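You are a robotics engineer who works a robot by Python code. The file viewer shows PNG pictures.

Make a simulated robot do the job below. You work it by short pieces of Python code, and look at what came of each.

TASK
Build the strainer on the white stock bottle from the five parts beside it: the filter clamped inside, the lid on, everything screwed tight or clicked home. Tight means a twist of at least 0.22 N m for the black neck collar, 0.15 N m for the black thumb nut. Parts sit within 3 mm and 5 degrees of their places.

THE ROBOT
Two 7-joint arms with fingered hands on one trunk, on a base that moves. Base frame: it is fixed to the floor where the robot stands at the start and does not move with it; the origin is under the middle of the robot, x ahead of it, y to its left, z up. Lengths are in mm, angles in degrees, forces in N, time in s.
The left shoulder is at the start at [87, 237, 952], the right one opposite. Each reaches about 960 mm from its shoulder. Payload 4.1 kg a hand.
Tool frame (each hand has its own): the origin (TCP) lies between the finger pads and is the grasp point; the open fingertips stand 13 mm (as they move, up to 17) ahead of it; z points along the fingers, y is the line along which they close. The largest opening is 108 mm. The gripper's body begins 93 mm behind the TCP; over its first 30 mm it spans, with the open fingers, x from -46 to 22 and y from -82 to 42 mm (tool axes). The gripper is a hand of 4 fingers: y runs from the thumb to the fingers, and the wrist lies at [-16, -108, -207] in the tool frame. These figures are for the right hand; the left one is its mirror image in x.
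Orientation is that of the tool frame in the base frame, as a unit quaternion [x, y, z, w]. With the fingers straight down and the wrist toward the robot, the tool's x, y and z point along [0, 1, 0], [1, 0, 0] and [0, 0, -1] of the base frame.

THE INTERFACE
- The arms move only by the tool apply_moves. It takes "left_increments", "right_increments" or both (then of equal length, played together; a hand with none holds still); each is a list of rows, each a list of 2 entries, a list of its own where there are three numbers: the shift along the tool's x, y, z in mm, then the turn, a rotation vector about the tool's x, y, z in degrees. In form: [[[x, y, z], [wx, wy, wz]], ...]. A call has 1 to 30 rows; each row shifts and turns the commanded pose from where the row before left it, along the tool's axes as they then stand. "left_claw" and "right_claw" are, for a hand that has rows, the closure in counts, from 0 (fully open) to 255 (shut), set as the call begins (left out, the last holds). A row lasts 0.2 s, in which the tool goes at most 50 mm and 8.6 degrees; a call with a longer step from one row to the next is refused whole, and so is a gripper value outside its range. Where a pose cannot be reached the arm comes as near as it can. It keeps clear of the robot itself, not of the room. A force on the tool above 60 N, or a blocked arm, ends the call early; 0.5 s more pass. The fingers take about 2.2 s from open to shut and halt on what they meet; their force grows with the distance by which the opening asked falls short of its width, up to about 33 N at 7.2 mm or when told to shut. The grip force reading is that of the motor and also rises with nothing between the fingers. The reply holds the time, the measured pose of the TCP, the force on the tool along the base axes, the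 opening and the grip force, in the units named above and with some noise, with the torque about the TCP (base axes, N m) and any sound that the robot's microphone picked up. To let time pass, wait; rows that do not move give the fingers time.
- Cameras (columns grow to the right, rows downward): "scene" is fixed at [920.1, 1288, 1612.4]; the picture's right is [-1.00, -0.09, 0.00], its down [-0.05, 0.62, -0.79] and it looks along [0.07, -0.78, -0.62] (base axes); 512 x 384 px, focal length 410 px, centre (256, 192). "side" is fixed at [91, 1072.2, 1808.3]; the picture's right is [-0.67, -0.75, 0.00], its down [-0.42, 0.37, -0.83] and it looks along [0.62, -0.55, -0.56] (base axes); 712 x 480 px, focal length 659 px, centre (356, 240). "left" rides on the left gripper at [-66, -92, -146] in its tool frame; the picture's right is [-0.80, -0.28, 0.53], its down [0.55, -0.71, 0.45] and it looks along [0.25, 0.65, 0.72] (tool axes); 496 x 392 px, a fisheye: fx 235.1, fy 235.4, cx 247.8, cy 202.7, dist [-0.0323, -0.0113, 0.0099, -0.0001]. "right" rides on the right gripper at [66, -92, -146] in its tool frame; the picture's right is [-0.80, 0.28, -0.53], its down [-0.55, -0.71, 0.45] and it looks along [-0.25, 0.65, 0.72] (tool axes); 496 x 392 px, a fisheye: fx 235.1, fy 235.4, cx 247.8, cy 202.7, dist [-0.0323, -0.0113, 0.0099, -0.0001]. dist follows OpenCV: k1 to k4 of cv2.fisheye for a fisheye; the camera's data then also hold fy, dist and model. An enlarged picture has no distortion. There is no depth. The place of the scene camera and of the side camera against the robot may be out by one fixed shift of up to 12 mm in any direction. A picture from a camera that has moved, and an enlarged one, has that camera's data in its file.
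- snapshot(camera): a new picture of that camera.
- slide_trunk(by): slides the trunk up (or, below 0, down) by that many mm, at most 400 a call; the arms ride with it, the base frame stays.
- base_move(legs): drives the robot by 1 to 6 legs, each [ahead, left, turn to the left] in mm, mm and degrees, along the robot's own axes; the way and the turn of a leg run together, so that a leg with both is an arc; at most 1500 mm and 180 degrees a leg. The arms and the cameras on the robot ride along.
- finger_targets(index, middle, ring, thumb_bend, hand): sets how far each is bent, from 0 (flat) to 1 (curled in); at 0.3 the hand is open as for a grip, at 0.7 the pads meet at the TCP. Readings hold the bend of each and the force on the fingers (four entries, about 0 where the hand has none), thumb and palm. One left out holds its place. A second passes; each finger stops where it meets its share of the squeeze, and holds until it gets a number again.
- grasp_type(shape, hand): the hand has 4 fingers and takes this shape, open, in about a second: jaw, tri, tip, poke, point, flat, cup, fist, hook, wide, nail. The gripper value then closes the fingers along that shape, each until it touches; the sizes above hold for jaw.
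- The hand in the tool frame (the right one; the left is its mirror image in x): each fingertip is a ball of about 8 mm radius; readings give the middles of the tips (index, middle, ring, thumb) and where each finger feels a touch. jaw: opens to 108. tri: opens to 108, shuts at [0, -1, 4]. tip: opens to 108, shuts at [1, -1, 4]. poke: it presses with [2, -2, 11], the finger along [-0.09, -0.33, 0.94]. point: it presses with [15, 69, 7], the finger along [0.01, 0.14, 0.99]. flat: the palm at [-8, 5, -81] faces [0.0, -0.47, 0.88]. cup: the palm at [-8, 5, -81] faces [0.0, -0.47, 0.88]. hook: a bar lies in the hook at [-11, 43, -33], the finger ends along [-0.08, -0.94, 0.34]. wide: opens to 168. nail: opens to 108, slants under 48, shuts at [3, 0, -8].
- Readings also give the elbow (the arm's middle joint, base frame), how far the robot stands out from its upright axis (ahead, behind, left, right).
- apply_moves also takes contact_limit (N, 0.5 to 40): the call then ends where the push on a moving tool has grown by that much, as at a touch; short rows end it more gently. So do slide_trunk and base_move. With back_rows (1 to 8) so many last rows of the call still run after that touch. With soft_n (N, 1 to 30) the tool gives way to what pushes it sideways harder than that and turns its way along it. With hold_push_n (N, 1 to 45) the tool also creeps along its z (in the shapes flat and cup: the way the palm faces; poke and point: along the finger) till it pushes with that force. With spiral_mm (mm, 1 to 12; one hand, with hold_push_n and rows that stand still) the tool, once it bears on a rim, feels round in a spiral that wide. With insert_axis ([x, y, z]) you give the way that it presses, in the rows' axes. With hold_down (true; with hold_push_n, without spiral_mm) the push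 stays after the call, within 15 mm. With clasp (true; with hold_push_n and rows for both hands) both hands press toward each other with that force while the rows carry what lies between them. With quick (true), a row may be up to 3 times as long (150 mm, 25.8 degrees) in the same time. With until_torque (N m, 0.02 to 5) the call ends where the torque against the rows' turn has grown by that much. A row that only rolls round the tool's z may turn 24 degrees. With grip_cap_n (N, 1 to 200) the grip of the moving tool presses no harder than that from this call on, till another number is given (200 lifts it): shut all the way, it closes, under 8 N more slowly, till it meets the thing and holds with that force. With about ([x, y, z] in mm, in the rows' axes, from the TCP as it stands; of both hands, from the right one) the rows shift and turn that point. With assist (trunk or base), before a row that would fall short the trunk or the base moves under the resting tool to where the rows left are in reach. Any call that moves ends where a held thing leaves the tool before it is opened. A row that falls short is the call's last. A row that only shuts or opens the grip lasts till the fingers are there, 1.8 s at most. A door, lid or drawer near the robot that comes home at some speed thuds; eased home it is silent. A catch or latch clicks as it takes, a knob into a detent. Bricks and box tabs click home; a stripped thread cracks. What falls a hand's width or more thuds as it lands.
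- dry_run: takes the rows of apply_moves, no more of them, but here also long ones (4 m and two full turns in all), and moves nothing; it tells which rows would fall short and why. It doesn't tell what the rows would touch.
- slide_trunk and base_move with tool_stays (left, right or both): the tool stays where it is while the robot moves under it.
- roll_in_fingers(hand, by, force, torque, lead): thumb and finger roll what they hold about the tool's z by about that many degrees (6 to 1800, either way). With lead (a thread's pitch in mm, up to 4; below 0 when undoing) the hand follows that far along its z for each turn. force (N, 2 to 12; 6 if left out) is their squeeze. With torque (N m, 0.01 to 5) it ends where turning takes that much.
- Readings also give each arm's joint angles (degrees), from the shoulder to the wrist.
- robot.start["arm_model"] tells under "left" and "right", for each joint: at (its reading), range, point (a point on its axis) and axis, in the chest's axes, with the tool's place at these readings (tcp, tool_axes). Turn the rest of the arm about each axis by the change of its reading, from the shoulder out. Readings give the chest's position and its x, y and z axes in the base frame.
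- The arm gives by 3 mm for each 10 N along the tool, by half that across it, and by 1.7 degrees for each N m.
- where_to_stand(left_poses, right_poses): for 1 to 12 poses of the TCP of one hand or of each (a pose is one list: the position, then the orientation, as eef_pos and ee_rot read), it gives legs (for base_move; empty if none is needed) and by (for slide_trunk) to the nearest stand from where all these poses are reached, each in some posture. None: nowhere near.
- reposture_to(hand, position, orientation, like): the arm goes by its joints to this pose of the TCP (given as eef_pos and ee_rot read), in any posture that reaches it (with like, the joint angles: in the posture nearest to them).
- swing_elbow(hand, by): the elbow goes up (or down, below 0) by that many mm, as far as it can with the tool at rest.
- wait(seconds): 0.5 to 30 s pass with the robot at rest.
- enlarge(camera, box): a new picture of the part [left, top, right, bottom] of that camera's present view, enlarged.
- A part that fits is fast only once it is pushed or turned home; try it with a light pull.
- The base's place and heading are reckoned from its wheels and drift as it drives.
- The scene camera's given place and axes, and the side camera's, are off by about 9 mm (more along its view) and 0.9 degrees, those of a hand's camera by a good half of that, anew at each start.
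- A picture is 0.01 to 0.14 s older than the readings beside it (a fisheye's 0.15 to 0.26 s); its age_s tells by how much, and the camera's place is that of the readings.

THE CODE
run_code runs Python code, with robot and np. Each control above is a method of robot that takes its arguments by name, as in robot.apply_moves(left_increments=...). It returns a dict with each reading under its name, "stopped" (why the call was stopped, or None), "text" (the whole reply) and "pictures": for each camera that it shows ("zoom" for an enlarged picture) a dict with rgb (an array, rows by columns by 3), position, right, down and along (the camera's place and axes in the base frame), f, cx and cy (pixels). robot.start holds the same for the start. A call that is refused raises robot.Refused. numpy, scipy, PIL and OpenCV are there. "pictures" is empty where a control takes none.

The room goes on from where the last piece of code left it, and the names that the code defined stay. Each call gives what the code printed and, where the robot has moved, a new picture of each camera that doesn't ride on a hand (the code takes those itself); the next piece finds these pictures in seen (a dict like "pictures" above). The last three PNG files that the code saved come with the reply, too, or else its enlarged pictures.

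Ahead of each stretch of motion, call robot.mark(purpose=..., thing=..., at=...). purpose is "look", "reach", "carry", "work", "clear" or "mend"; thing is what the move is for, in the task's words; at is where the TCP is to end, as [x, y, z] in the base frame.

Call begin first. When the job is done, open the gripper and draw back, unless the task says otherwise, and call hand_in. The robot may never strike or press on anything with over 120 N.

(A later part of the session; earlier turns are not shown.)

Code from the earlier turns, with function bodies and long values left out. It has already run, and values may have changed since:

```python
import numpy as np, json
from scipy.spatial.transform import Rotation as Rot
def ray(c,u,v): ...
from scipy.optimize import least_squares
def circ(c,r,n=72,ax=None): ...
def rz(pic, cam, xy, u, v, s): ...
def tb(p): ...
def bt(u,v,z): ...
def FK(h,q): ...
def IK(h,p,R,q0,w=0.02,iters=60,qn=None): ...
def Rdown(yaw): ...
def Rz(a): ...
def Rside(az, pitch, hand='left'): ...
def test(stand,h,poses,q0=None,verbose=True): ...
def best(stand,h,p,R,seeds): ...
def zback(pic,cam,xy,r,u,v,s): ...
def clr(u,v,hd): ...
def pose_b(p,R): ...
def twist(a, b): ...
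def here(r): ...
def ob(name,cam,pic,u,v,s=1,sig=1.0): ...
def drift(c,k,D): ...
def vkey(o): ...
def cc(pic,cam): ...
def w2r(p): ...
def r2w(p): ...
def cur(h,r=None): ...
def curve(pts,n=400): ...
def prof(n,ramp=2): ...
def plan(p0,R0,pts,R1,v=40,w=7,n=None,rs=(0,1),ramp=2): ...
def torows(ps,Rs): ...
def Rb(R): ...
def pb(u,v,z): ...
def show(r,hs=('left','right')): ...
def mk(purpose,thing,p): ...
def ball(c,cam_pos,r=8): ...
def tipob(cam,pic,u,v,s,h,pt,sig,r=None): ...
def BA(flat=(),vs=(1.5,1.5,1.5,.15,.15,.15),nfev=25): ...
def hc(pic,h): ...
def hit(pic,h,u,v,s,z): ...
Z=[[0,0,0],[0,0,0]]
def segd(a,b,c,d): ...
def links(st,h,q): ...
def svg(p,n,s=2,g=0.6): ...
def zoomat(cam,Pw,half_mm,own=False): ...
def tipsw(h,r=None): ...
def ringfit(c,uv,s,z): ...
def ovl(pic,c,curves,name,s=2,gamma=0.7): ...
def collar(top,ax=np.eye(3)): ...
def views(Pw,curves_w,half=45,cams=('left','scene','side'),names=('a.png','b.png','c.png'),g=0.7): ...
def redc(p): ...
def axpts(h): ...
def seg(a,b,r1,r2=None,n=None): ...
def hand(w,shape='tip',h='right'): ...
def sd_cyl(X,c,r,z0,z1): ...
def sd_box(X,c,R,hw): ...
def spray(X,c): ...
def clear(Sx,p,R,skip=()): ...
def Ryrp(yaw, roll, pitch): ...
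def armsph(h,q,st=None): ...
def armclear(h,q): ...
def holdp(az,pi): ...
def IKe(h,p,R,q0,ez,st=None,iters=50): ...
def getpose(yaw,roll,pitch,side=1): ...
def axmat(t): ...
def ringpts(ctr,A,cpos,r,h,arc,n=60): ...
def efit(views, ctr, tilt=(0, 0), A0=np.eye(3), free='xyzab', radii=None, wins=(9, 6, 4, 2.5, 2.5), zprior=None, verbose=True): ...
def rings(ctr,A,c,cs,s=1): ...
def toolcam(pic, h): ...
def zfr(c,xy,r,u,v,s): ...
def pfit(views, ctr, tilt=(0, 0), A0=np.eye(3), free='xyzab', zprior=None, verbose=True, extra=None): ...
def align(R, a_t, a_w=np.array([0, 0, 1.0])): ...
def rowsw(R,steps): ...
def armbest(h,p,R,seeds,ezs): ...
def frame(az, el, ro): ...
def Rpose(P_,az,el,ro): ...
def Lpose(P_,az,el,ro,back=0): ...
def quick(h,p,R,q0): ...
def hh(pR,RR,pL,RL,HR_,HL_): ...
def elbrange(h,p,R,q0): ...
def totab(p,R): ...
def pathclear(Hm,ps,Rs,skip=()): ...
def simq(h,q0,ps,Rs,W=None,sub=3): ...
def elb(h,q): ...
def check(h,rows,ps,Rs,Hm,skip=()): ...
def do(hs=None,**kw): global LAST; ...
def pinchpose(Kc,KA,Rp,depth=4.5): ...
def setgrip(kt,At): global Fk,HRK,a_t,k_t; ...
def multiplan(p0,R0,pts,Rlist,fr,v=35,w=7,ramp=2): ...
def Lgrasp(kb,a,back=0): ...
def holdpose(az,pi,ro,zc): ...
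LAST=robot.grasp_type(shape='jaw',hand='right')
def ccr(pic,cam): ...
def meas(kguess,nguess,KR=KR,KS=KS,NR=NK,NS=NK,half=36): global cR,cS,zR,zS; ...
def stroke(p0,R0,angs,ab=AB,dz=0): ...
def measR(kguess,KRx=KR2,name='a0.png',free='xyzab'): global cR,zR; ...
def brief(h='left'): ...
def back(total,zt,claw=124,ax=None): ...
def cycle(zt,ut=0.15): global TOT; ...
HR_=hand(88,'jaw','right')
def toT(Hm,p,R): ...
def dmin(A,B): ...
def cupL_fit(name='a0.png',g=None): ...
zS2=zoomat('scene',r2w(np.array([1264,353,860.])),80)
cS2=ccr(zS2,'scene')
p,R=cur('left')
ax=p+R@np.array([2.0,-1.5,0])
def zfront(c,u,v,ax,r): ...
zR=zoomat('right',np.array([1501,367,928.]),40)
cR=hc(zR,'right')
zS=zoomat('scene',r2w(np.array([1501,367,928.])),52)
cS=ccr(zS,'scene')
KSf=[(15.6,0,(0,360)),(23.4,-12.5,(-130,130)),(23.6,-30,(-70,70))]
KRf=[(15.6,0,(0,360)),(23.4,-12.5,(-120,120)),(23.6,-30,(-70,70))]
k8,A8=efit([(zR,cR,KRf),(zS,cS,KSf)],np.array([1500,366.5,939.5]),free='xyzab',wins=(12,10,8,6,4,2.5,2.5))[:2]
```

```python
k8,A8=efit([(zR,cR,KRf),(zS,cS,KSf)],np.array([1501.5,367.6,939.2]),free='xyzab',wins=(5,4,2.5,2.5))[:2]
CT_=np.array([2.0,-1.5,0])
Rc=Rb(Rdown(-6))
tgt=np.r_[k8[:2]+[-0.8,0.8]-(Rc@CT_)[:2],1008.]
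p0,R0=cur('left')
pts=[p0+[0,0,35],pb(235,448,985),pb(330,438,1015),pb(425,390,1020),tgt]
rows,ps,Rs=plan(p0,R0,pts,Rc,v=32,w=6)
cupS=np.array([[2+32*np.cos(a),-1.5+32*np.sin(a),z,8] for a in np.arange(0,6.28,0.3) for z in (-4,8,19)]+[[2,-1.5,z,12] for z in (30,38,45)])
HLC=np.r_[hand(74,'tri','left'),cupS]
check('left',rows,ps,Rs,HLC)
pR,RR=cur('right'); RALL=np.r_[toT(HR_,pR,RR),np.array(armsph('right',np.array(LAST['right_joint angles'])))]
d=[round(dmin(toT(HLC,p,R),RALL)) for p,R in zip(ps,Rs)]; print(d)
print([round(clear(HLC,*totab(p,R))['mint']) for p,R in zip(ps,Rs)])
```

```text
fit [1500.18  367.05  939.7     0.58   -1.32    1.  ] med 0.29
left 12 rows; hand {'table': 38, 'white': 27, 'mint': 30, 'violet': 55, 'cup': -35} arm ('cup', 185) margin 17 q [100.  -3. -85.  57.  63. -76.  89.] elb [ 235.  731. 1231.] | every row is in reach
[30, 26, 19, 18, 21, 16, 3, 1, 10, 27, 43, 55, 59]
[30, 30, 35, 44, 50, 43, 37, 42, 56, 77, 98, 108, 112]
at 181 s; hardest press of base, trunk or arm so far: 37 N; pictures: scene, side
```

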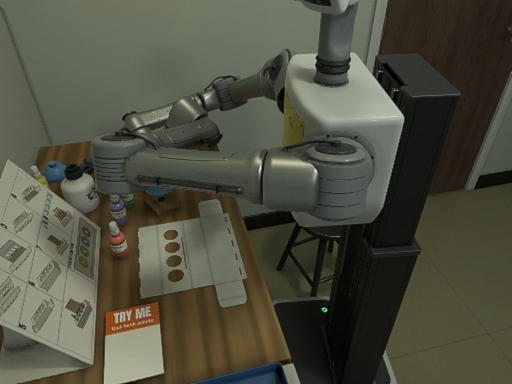

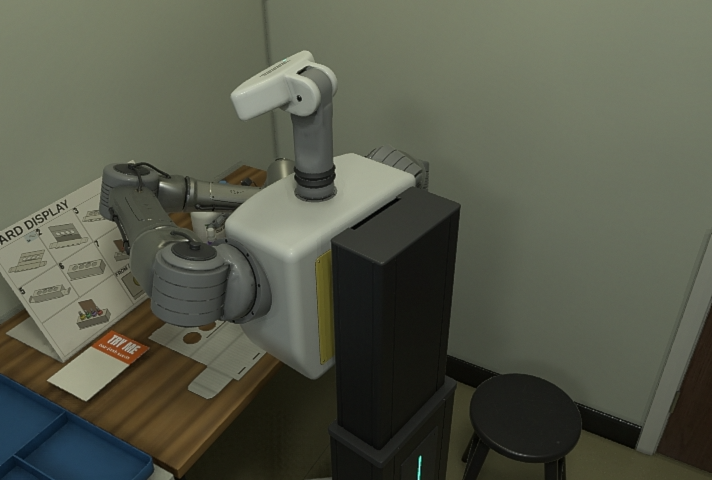

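```python
pts=[p0+[0,2,35],pb(228,478,990),pb(335,488,1022),pb(432,425,1024),tgt]
rows,ps,Rs=plan(p0,R0,pts,Rc,v=32,w=6)
check('left',rows,ps,Rs,HLC)
d=[round(dmin(toT(HLC,p,R),RALL)) for p,R in zip(ps,Rs)]; print(d)
cl=pathclear(HLC,ps,Rs); print(cl)
if min(d)>=20 and cl.get('violet',99)>20 and cl.get('poster',99)>20:
    do(left_increments=rows)
    hr=robot.snapshot(camera='right')['pictures']['right']; svg(hr,'a2.png',2,0.6)
    zR=zoomat('right',np.array([1501,367,965.]),55); cR=hc(zR,'right'); svg(zR,'a0.png',2,0.6)
    zS=zoomat('scene',r2w(np.array([1501,367,965.])),75); cS=ccr(zS,'scene'); svg(zS,'a1.png',2,0.6)
```

```text
left 14 rows; hand {'table': 38, 'white': 27, 'mint': 30, 'violet': 44, 'cup': -35} arm ('cup', 185) margin 16 q [100.  -3. -85.  57.  63. -76.  89.] elb [ 235.  731. 1230.] | every row is in reach
[30, 27, 24, 30, 42, 54, 48, 43, 41, 44, 50, 57, 58, 59, 59]
{'table': 38, 'white': 27, 'mint': 30, 'violet': 44, 'cup': -35}
t 185.3 stopped None
  > left joints allow a turn about the tool's z of: [90.0, -20.0]
  > hardest press of base, trunk or arm so far: 37 N
left pos [1500.7  364.6 1005.9] tab [ 443.51  374.75 1005.9 ] yaw -6.3 z [0.001, 0.004, -1.0] F [-0.3, 1.1, -0.7] T [0.01, 0.04, 0.02] w 73.5 gf 10.1
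   q [102.3, -2.1, -88.7, 57.6, 66.6, -74.2, 90.4] elb [ 234.  734. 1242.] tips [[-9.7, 42.2, 3.7], [8.6, 42.5, 3.7], [26.0, -3.4, -71.3], [3.9, -47.2, 2.7]] ff [4.6, 5.1, 0.0, 0.1, 9.6, 0.1]
   meas-cmd [-0.37  0.1  -2.16] [ 0.27 -0.21 -0.61]
at 185 s; hardest press of base, trunk or arm so far: 37 N; pictures: scene, side, a2.png, a0.png, a1.png
```

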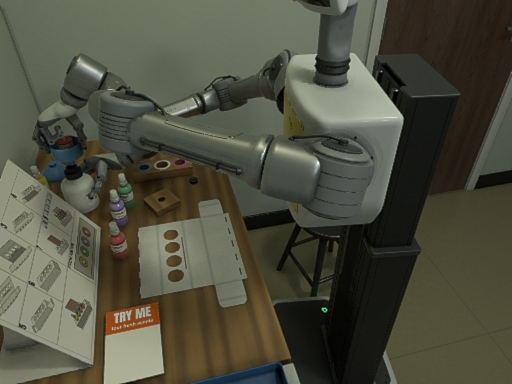

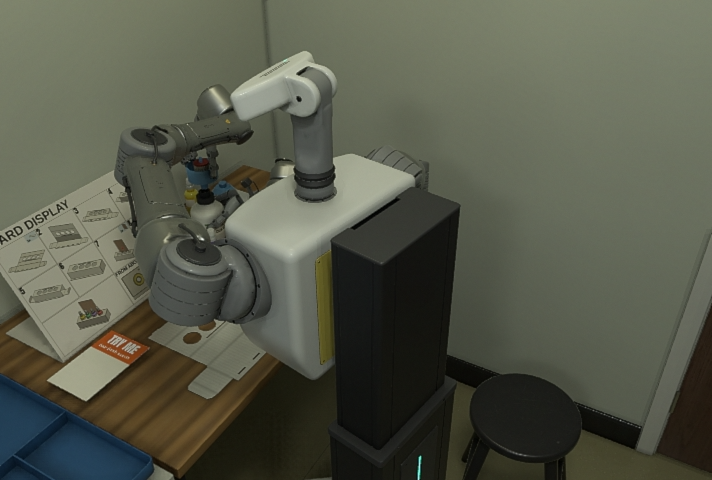

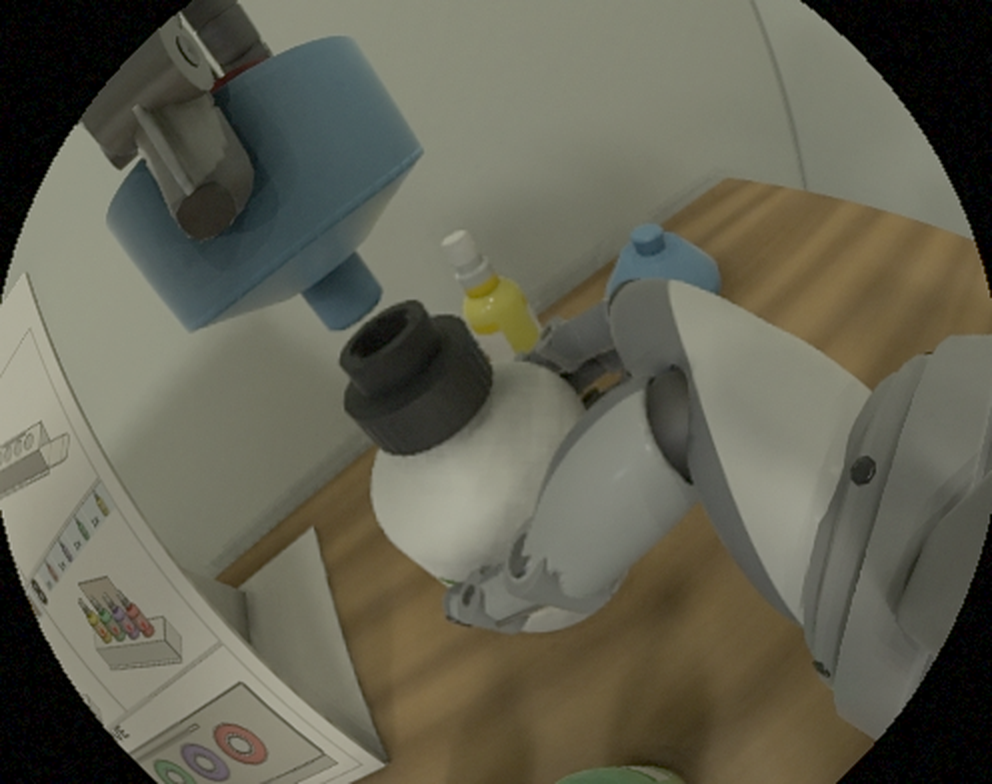

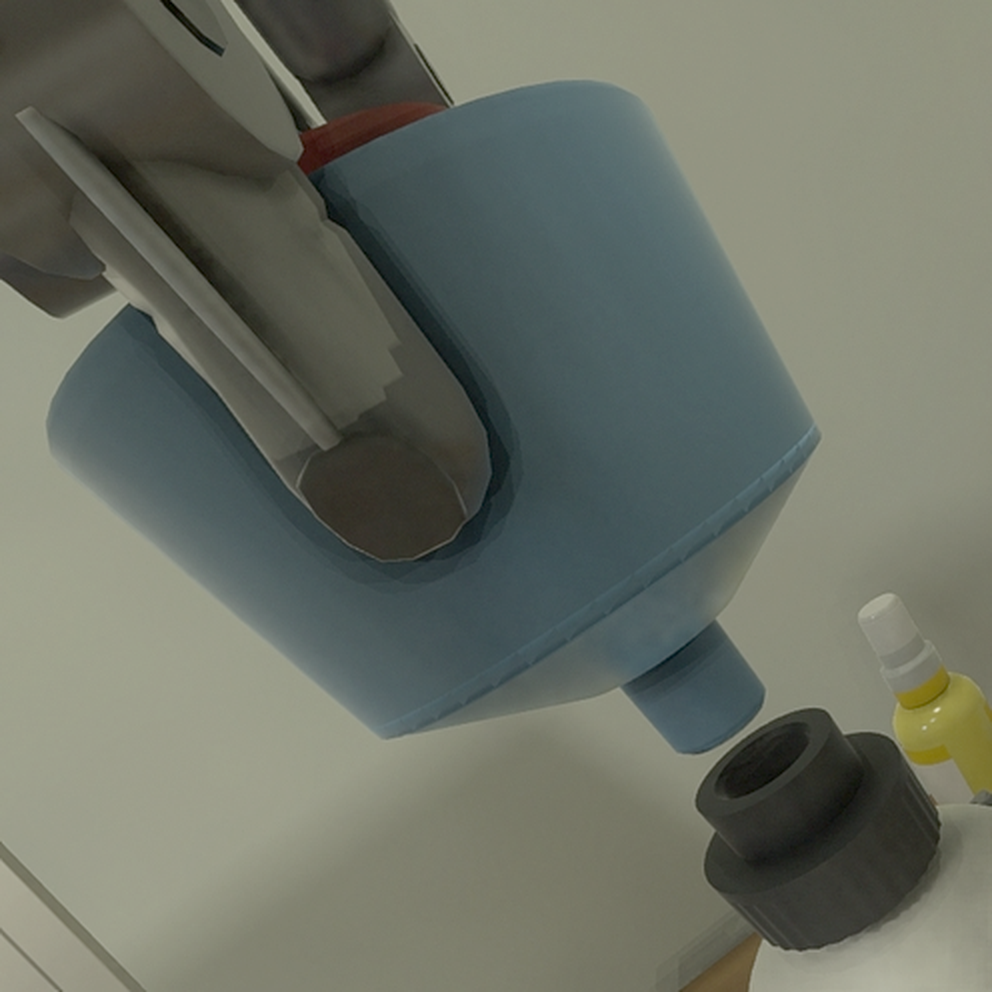

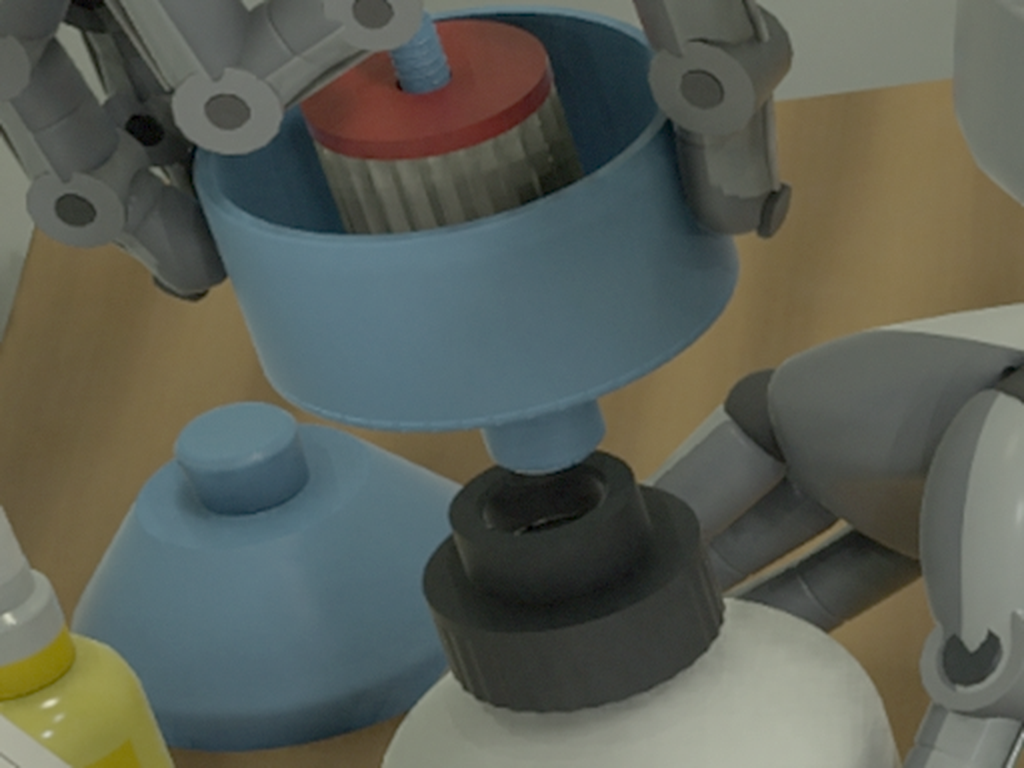

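```python
zRb,cRb,zSb,cSb=zR,cR,zS,cS
zR=zoomat('right',np.array([1500,367,946.]),27); cR=hc(zR,'right'); svg(zR,'a0.png',2,0.6)
zS=zoomat('scene',r2w(np.array([1500,367,946.])),40); cS=ccr(zS,'scene'); svg(zS,'a1.png',2,0.6)
zD=zoomat('side',r2w(np.array([1500,367,975.])),85); cD=ccr(zD,'side'); svg(zD,'a2.png',1.5,0.6)
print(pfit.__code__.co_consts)
```

```text
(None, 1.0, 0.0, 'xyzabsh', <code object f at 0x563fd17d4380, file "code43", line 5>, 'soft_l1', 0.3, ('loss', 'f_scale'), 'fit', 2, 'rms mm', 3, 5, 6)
at 185 s; hardest press of base, trunk or arm so far: 37 N; pictures: a0.png, a1.png, a2.png
```

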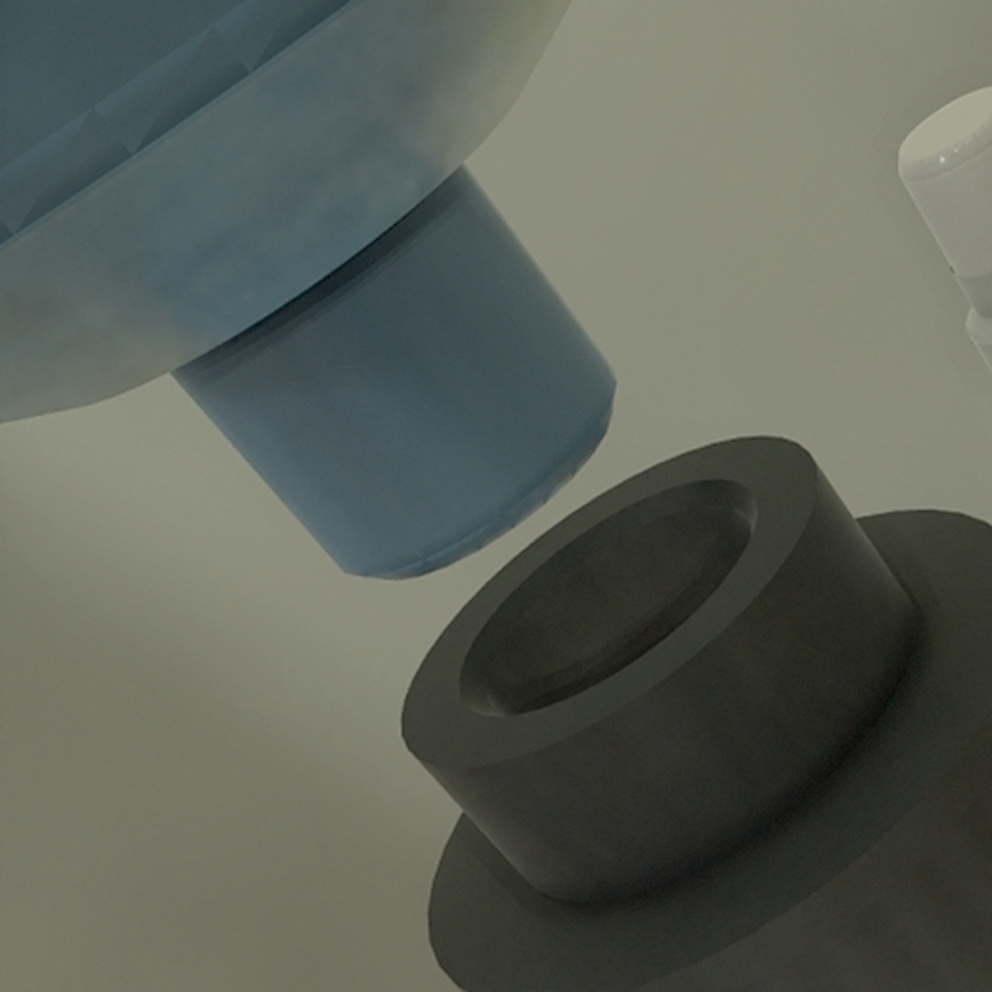

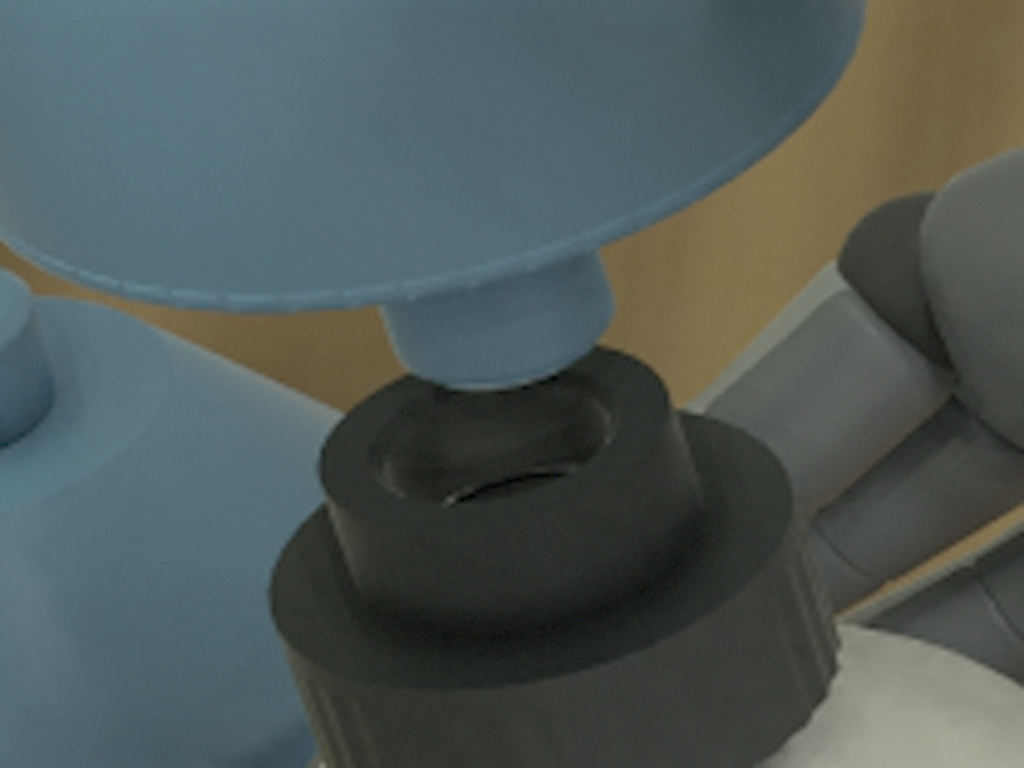

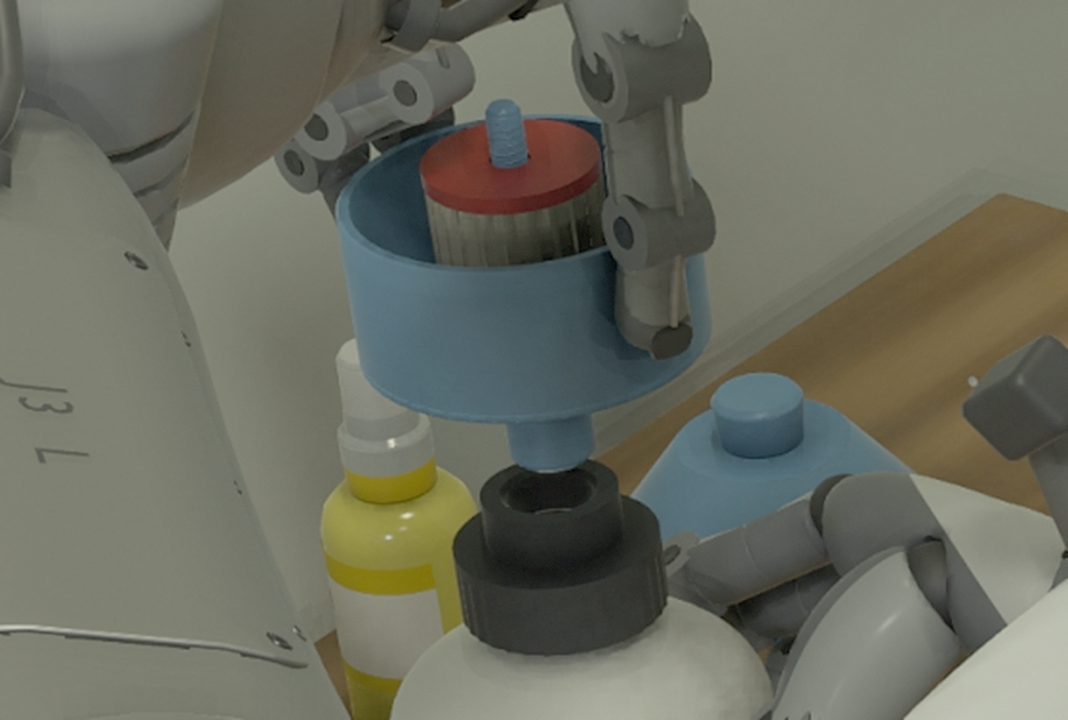

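```python
def rayd(c,u,v):
    d=ray(c,u,v); d=d[1] if isinstance(d,tuple) else d
    return np.array(c['position'],float),np.array(d)/np.linalg.norm(d)
def axfit(obs,x0,z0,tilt=None,rad={}):
    # obs: (cam,scale,(u,v),radius name)
    names=sorted({o[3] for o in obs})
    RY_=[rayd(c,(u+0.5)/s-0.5,(v+0.5)/s-0.5)+(n,) for c,s,(u,v),n in obs]
    def f(x):
        P0=np.array([x[0],x[1],z0]); t=x[2:4] if tilt is None else np.array(tilt)
        a=np.array([np.tan(np.radians(t[0])),np.tan(np.radians(t[1])),1]); a/=np.linalg.norm(a)
        out=[]
        for o,d,n in RY_:
            m=np.cross(d,a); m/=np.linalg.norm(m); out.append(abs((P0-o)@m)-x[4+names.index(n)])
        return np.r_[out,1e-3*x[2:4]]
    s=least_squares(f,np.r_[x0[:2],0,0,[rad.get(n,15) for n in names]])
    print('axis at z',z0,np.round(s.x[:2],2),'lean deg (x,y)',np.round(s.x[2:4],2),dict(zip(names,np.round(s.x[4:],2))),'res',np.round(s.fun[:-2],2))
    return s.x
def O_(c,s,n,pts): return [(c,s,p,n) for p in pts]
cupobs=O_(cR,2,'sp',[(172,372),(340,568),(466,162),(616,380)])+O_(cRb,2,'cup',[(49,445),(384,737),(648,108),(821,434)])+O_(cS,2,'sp',[(382,306),(398,362),(599,250),(613,305)])+O_(cSb,2,'cup',[(197,190),(265,378),(738,262)])+O_(cD,1.5,'cup',[(338,215),(362,370),(705,255),(711,320)])+O_(cD,1.5,'sp',[(508,424),(511,452),(591,414),(594,445)])
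colobs=O_(cR,2,'boss',[(404,738),(462,812),(815,458),(858,518)])+O_(cRb,2,'band',[(706,882),(748,934),(903,750),(940,822)])+O_(cS,2,'boss',[(320,470),(328,503),(672,400)])+O_(cS,2,'band',[(270,600),(316,762),(796,500),(839,650)])+O_(cD,1.5,'boss',[(481,495),(483,512),(619,484),(621,495)])+O_(cD,1.5,'band',[(454,550),(463,625),(661,525),(668,598)])
rad=dict(sp=9.2,cup=39.3,boss=15.6,band=23.6)
xc=axfit(cupobs,np.array([1498,367]),948,rad=rad)
xk=axfit(colobs,np.array([1501,367]),939.5,rad=rad)
xk0=axfit(colobs,np.array([1501,367]),939.5,tilt=(0,0),rad=rad)
print('spigot bottom',zfront(cR,480/2,547/2,xc[:2],8.5), zfront(cS,500/2,390/2,xc[:2],8.5))
```

```text
axis at z 948 [1497.34  367.29] lean deg (x,y) [ 0.53 -0.74] {'cup': np.float64(39.68), 'sp': np.float64(9.7)} res [ 0.27  0.28  0.26  0.01  0.08  0.24 -0.16  0.1  -0.01  0.27  0.23 -0.13  0.13  0.38 -0.41 -0.28 -0.16  0.31 -0.23 -0.61 -0.36  0.05 -0.26]
axis at z 939.5 [1501.95  367.07] lean deg (x,y) [ 0.65 -2.56] {'band': np.float64(23.96), 'boss': np.float64(15.89)} res [ 0.18  0.37 -0.17  0.16  0.1   0.84  0.72 -0.01  0.    0.25 -0.24 -0.29  0.45 -0.32 -0.57 -0.13 -0.13 -0.24 -0.05 -0.65 -0.65  0.25  0.12]
axis at z 939.5 [1501.8   367.61] lean deg (x,y) [0. 0.] {'band': np.float64(23.92), 'boss': np.float64(15.87)} res [-0.37  0.1   0.4   0.49  0.14  1.57  0.65 -1.01 -0.18  0.13 -0.07 -0.26  0.78 -0.32 -0.83 -0.58 -0.42  0.21  0.29 -0.62  0.1   0.31 -0.5 ]
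spigot bottom [1488.38  366.89  950.86] [1494.54  375.64  951.83]
at 185 s; hardest press of base, trunk or arm so far: 37 N; pictures: none, as the robot has not moved
```

```python
zS3=zoomat('scene',r2w(np.array([1500,367,870.])),110); cS3=ccr(zS3,'scene')
zD3=zoomat('side',r2w(np.array([1500,367,870.])),125); cD3=ccr(zD3,'side')
def cyl(c,ctr,r,z0,z1):
    o=np.array(c['position']); d=(ctr-o)[:2]; L=np.linalg.norm(d); d/=L; n=np.array([-d[1],d[0]]); s=r/L; co=np.sqrt(1-s*s)
    return [np.array([np.r_[ctr[:2]+r*(sg*co*n-s*d),z] for z in np.linspace(z0,z1,25)]) for sg in (1,-1)]
b=np.array([1501.9,367.4,939.5])
for zz,c,n,s in ((zS3,cS3,'a0.png',2),(zD3,cD3,'a1.png',1.5)):
    ovl(zz,c,cyl(c,b,44,805,890)+rings(b,np.eye(3),c,[(15.9,0,(0,360)),(44,-136,(-90,90))]),n,s,0.7)
```

```text
at 185 s; hardest press of base, trunk or arm so far: 37 N; pictures: a0.png, a1.png
```

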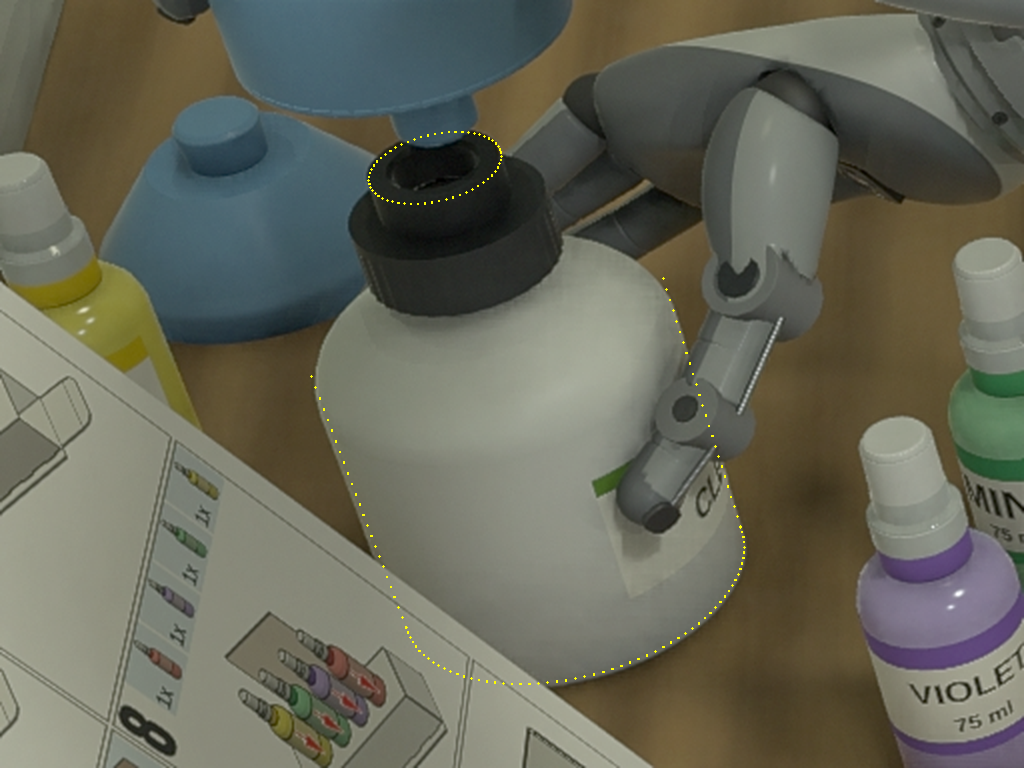

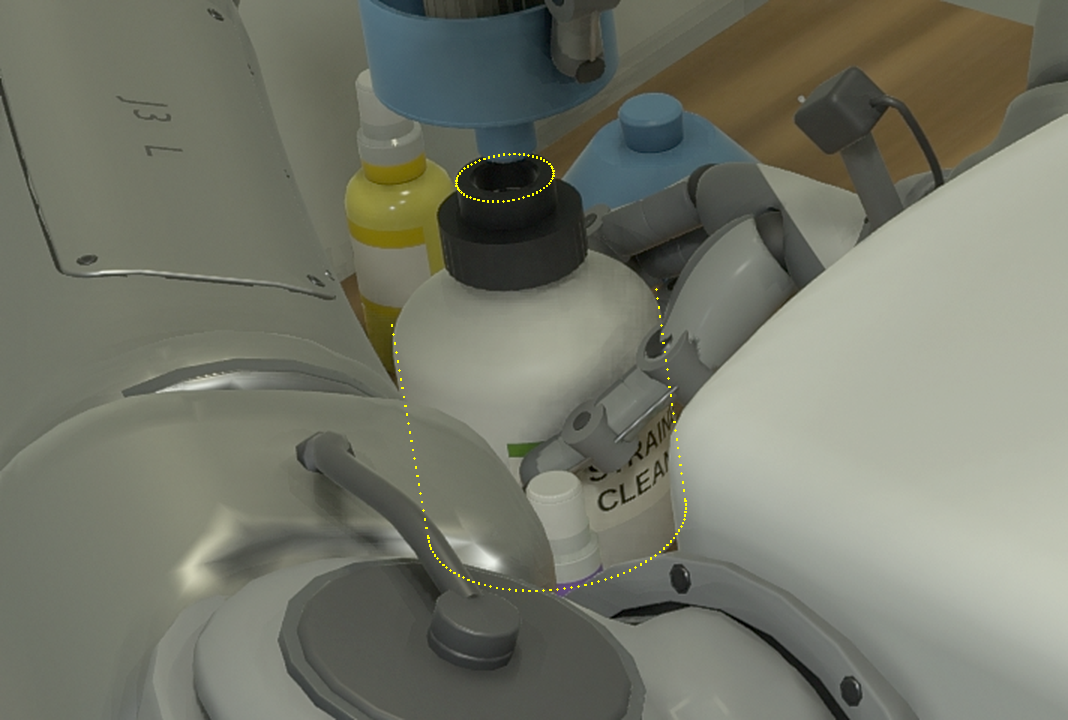

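```python
p0,R0=cur('left')
sb=np.array([1497.3,367.3,951.2])
SBT=R0.T@(sb-p0); print('spigot bottom in tool',SBT)
Rn=Rot.from_rotvec([-0.010,-0.007,0]).as_matrix()@R0
tgt=np.array([1501.9,367.3,943.0])-Rn@SBT
rows,ps,Rs=plan(p0,R0,[(p0+tgt)/2+[0.8,0,0.8],tgt],Rn,n=3)
print(np.round(tgt-p0,1),len(rows))
do(left_increments=rows+[Z],left_claw=255,grip_cap_n=20)
zR=zoomat('right',np.array([1501,367,944.]),27); cR=hc(zR,'right')
zS=zoomat('scene',r2w(np.array([1501,367,944.])),40); cS=ccr(zS,'scene')
zD=zoomat('side',r2w(np.array([1501,367,944.])),45); cD=ccr(zD,'side')
b=np.array([1501.9,367.3,939.5])
for zz,c,n,s in ((zR,cR,'a0.png',2),(zS,cS,'a1.png',2),(zD,cD,'a2.png',1.5)):
    ovl(zz,c,cyl(c,b,9.7,940,960)+cyl(c,b,15.9,928,939.5),n,s,0.6)
```

```text
spigot bottom in tool [ 3.19 -2.8  54.71]
[ 4.2  0.5 -8.2] 3
t 186.6 stopped None
  > left joints allow a turn about the tool's z of: [80.0, -20.0]
  > hardest press of base, trunk or arm so far: 37 N
left pos [1503.4  365.3  998.3] tab [446.29 374.51 998.3 ] yaw -6.4 z [0.006, -0.005, -1.0] F [-0.1, 0.6, 0.1] T [-0.03, 0.0, 0.03] w 72.3 gf 19.9
   q [103.7, -1.9, -92.2, 57.6, 69.4, -71.1, 91.8] elb [ 233.  736. 1247.] tips [[-9.7, 42.2, 3.7], [8.6, 42.5, 3.7], [26.0, -3.4, -71.3], [4.9, -46.0, 2.6]] ff [9.4, 9.1, 0.0, 0.0, 18.3, 0.1]
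   meas-cmd [-1.85  0.25 -1.58] [ 0.31 -0.12 -0.77]
at 187 s; hardest press of base, trunk or arm so far: 37 N; pictures: scene, side, a0.png, a1.png, a2.png
```

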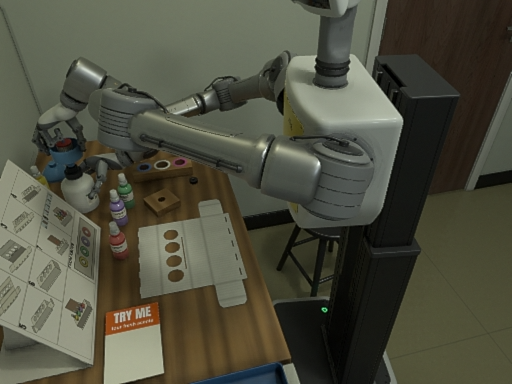

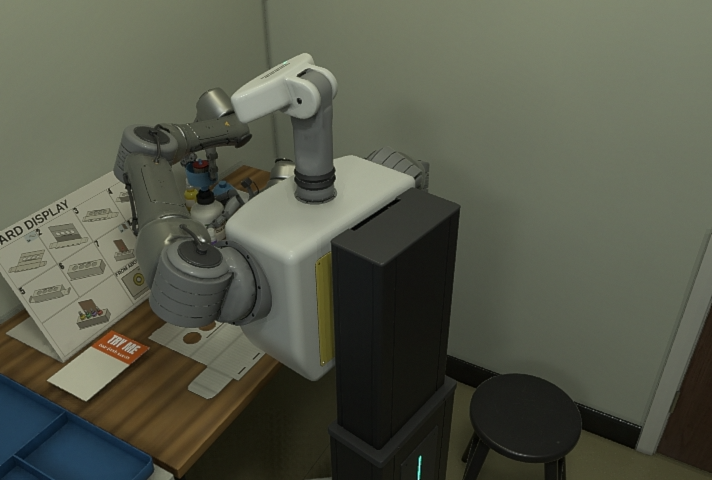

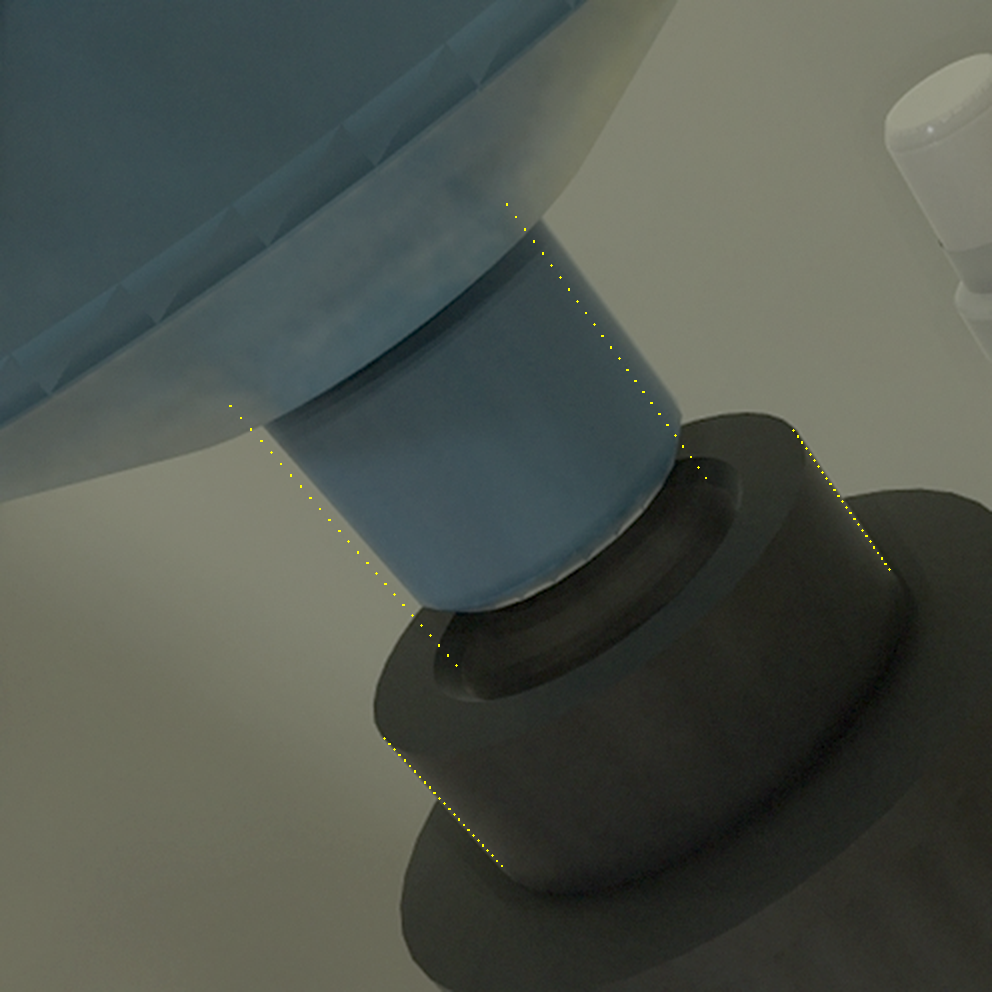

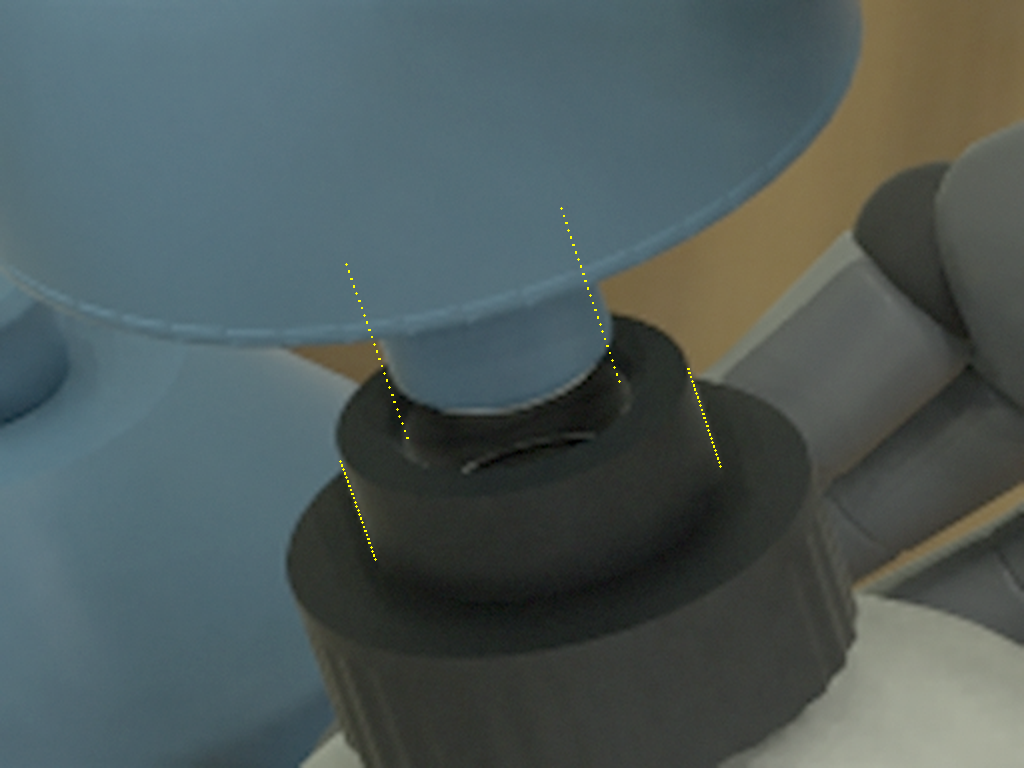

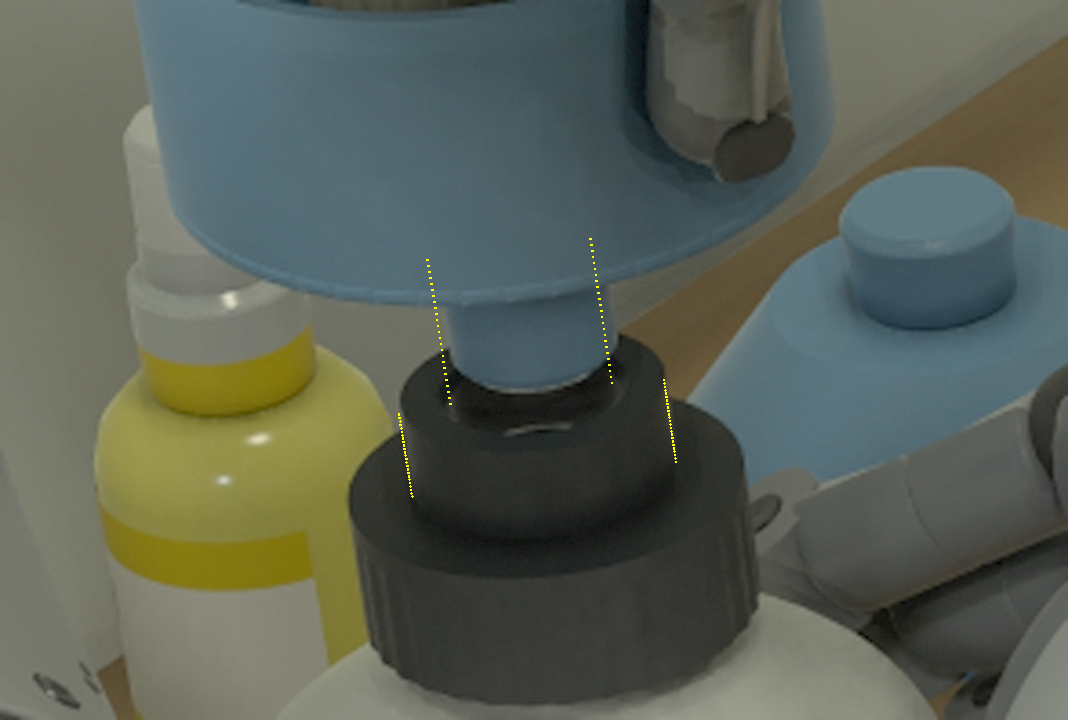

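```python
p0,R0=cur('left')
rows=rowsw(R0,[[0,0.6,-1.5],[0,0.4,-2]]+[[0,0,-2]]*10)
do(left_increments=rows,contact_limit=5)
print('sank',p0-cur('left')[0], LAST['right_contact_force'])
print([l for l in LAST['text'].split('\n') if 'sound' in l.lower() or 'click' in l.lower()])
def look3(ctr,h=30):
    global zR,cR,zS,cS,zD,cD
    zR=zoomat('right',ctr,h); cR=hc(zR,'right')
    zS=zoomat('scene',r2w(ctr),h*2.2); cS=ccr(zS,'scene')
    svg(zR,'a0.png',2,0.6); svg(zS,'a1.png',2,0.6)
look3(np.array([1501,367,948.]),34)
```

```text
t 189.5 stopped None
  > left joints allow a turn about the tool's z of: [80.0, -20.0]
  > hardest press of base, trunk or arm so far: 37 N
left pos [1504.5  364.2  977.2] tab [446.96 373.11 977.2 ] yaw -6.4 z [0.006, -0.005, -1.0] F [0.4, 0.6, 2.8] T [0.04, 0.01, -0.02] w 72.2 gf 19.6
   q [102.0, -3.0, -94.1, 57.0, 68.3, -69.5, 93.0] elb [ 233.  729. 1239.] tips [[-9.7, 42.2, 3.7], [8.6, 42.5, 3.7], [26.0, -3.4, -71.3], [4.9, -46.0, 2.6]] ff [9.4, 9.3, 0.1, 0.0, 18.4, 0.0]
   meas-cmd [-0.69 -1.72  0.82] [ 0.31 -0.12 -0.77]
sank [-1.1  1.1 21.1] [-0.2, 0.5, -0.3]
[]
at 189 s; hardest press of base, trunk or arm so far: 37 N; pictures: scene, side, a0.png, a1.png
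```

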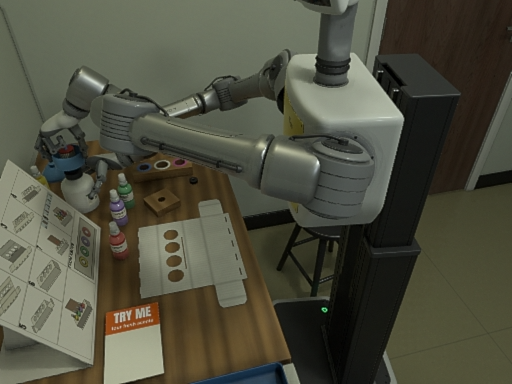

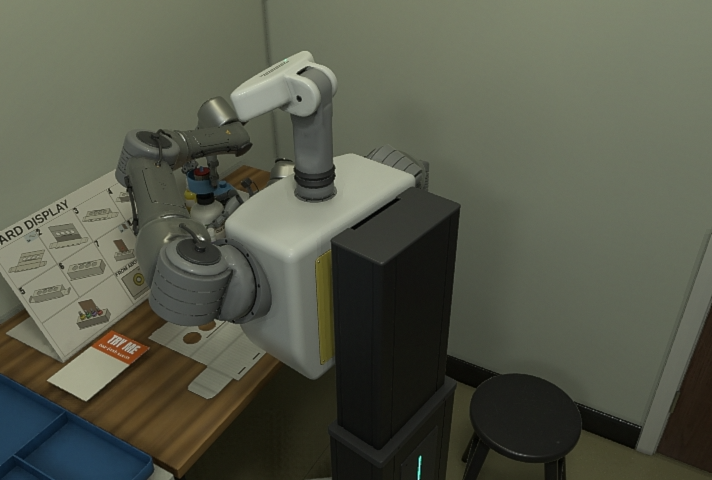

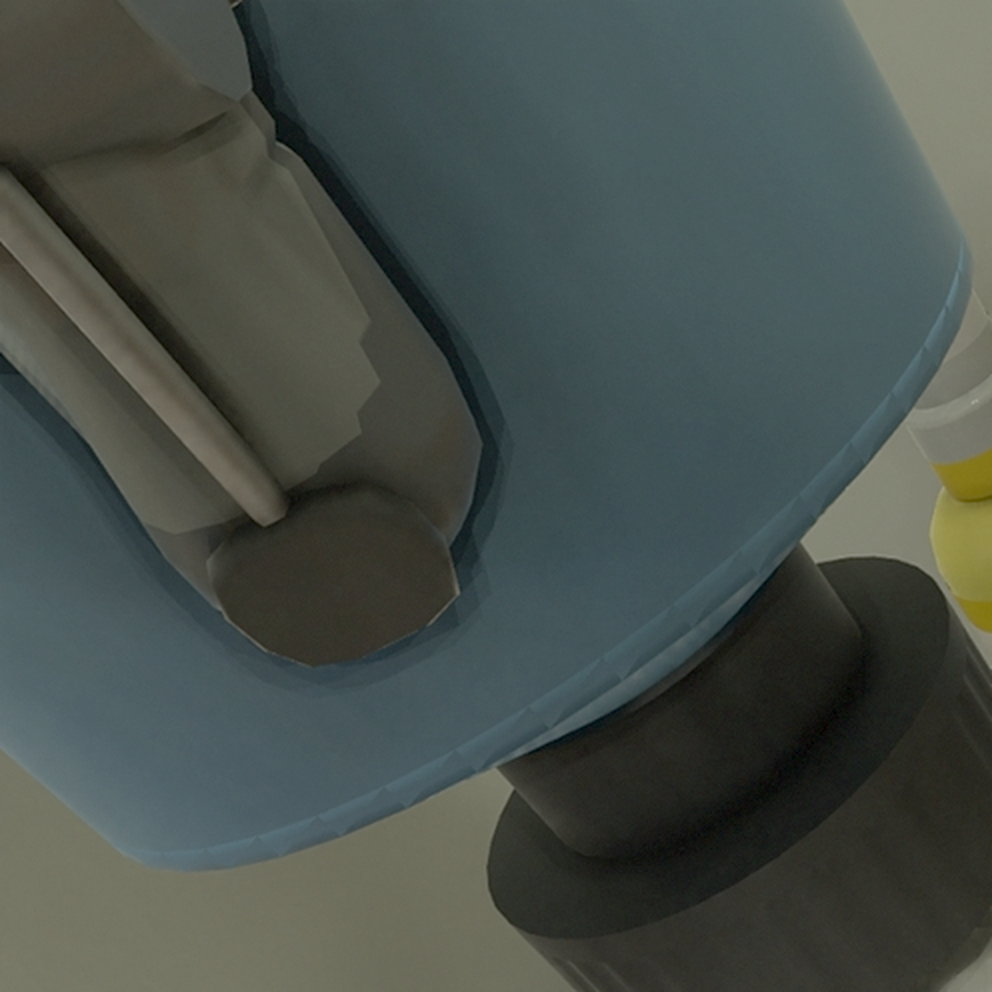

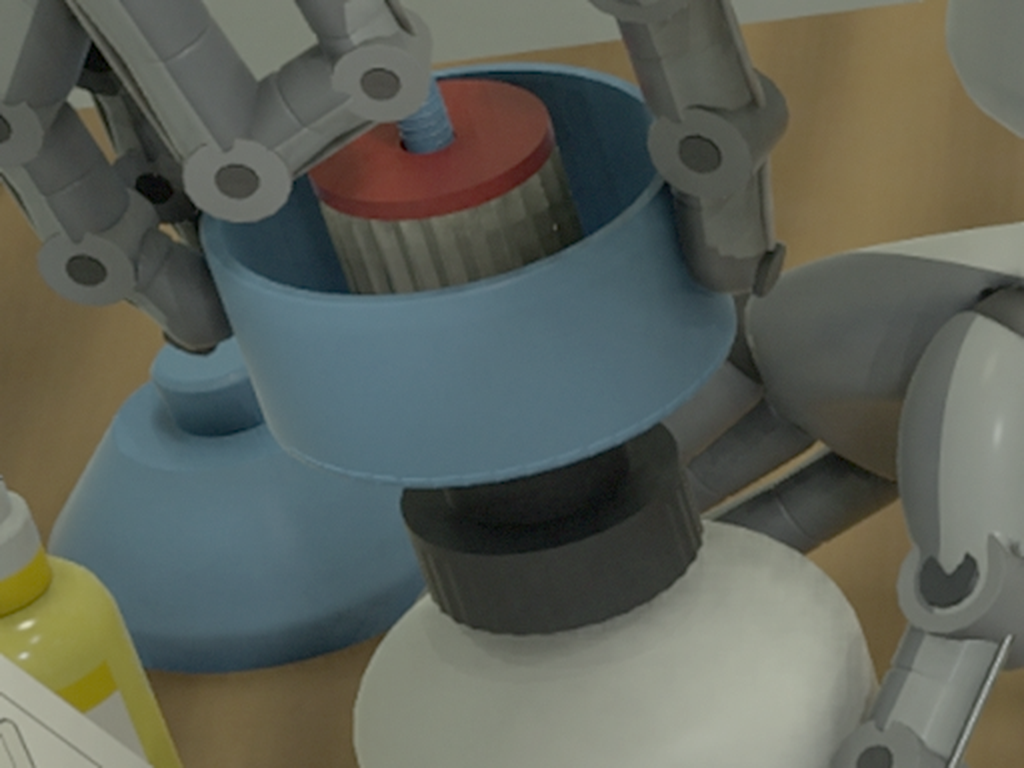

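```python
p0,R0=cur('left')
mk('work','blue cup',p0-[0,0,3])
do(left_increments=[[[0,0,1.2],[0,0,0]]]*11,contact_limit=20)
print('sank',p0-cur('left')[0], LAST['right_contact_force'])
print([l for l in LAST['text'].split('\n') if 'sound' in l.lower() or 'click' in l.lower() or 'hear' in l.lower()])
look3(np.array([1501,367,948.]),34)
```

```text
t 192.2 stopped None
  > left joints allow a turn about the tool's z of: [80.0, -20.0]
  > heard: snap
  > hardest press of base, trunk or arm so far: 37 N
left pos [1504.1  366.   973.9] tab [447.18 374.94 973.9 ] yaw -6.3 z [0.009, -0.007, -1.0] F [-0.5, 1.8, 21.1] T [0.0, 0.22, 0.0] w 71.2 gf 20.1
   q [101.4, -3.4, -94.0, 55.9, 68.0, -69.2, 92.5] elb [ 232.  729. 1233.] tips [[-10.2, 40.3, 3.7], [8.6, 42.5, 3.7], [26.0, -3.4, -71.3], [4.9, -46.0, 2.6]] ff [9.2, 10.0, 0.1, 0.0, 19.9, 0.0]
   meas-cmd [-1.14  0.22 10.72] [ 0.17 -0.3  -0.61]
sank [ 0.4 -1.8  3.3] [2.3, -1.0, -0.5]
['heard: snap']
at 192 s; hardest press of base, trunk or arm so far: 37 N; pictures: scene, side, a0.png, a1.png
```

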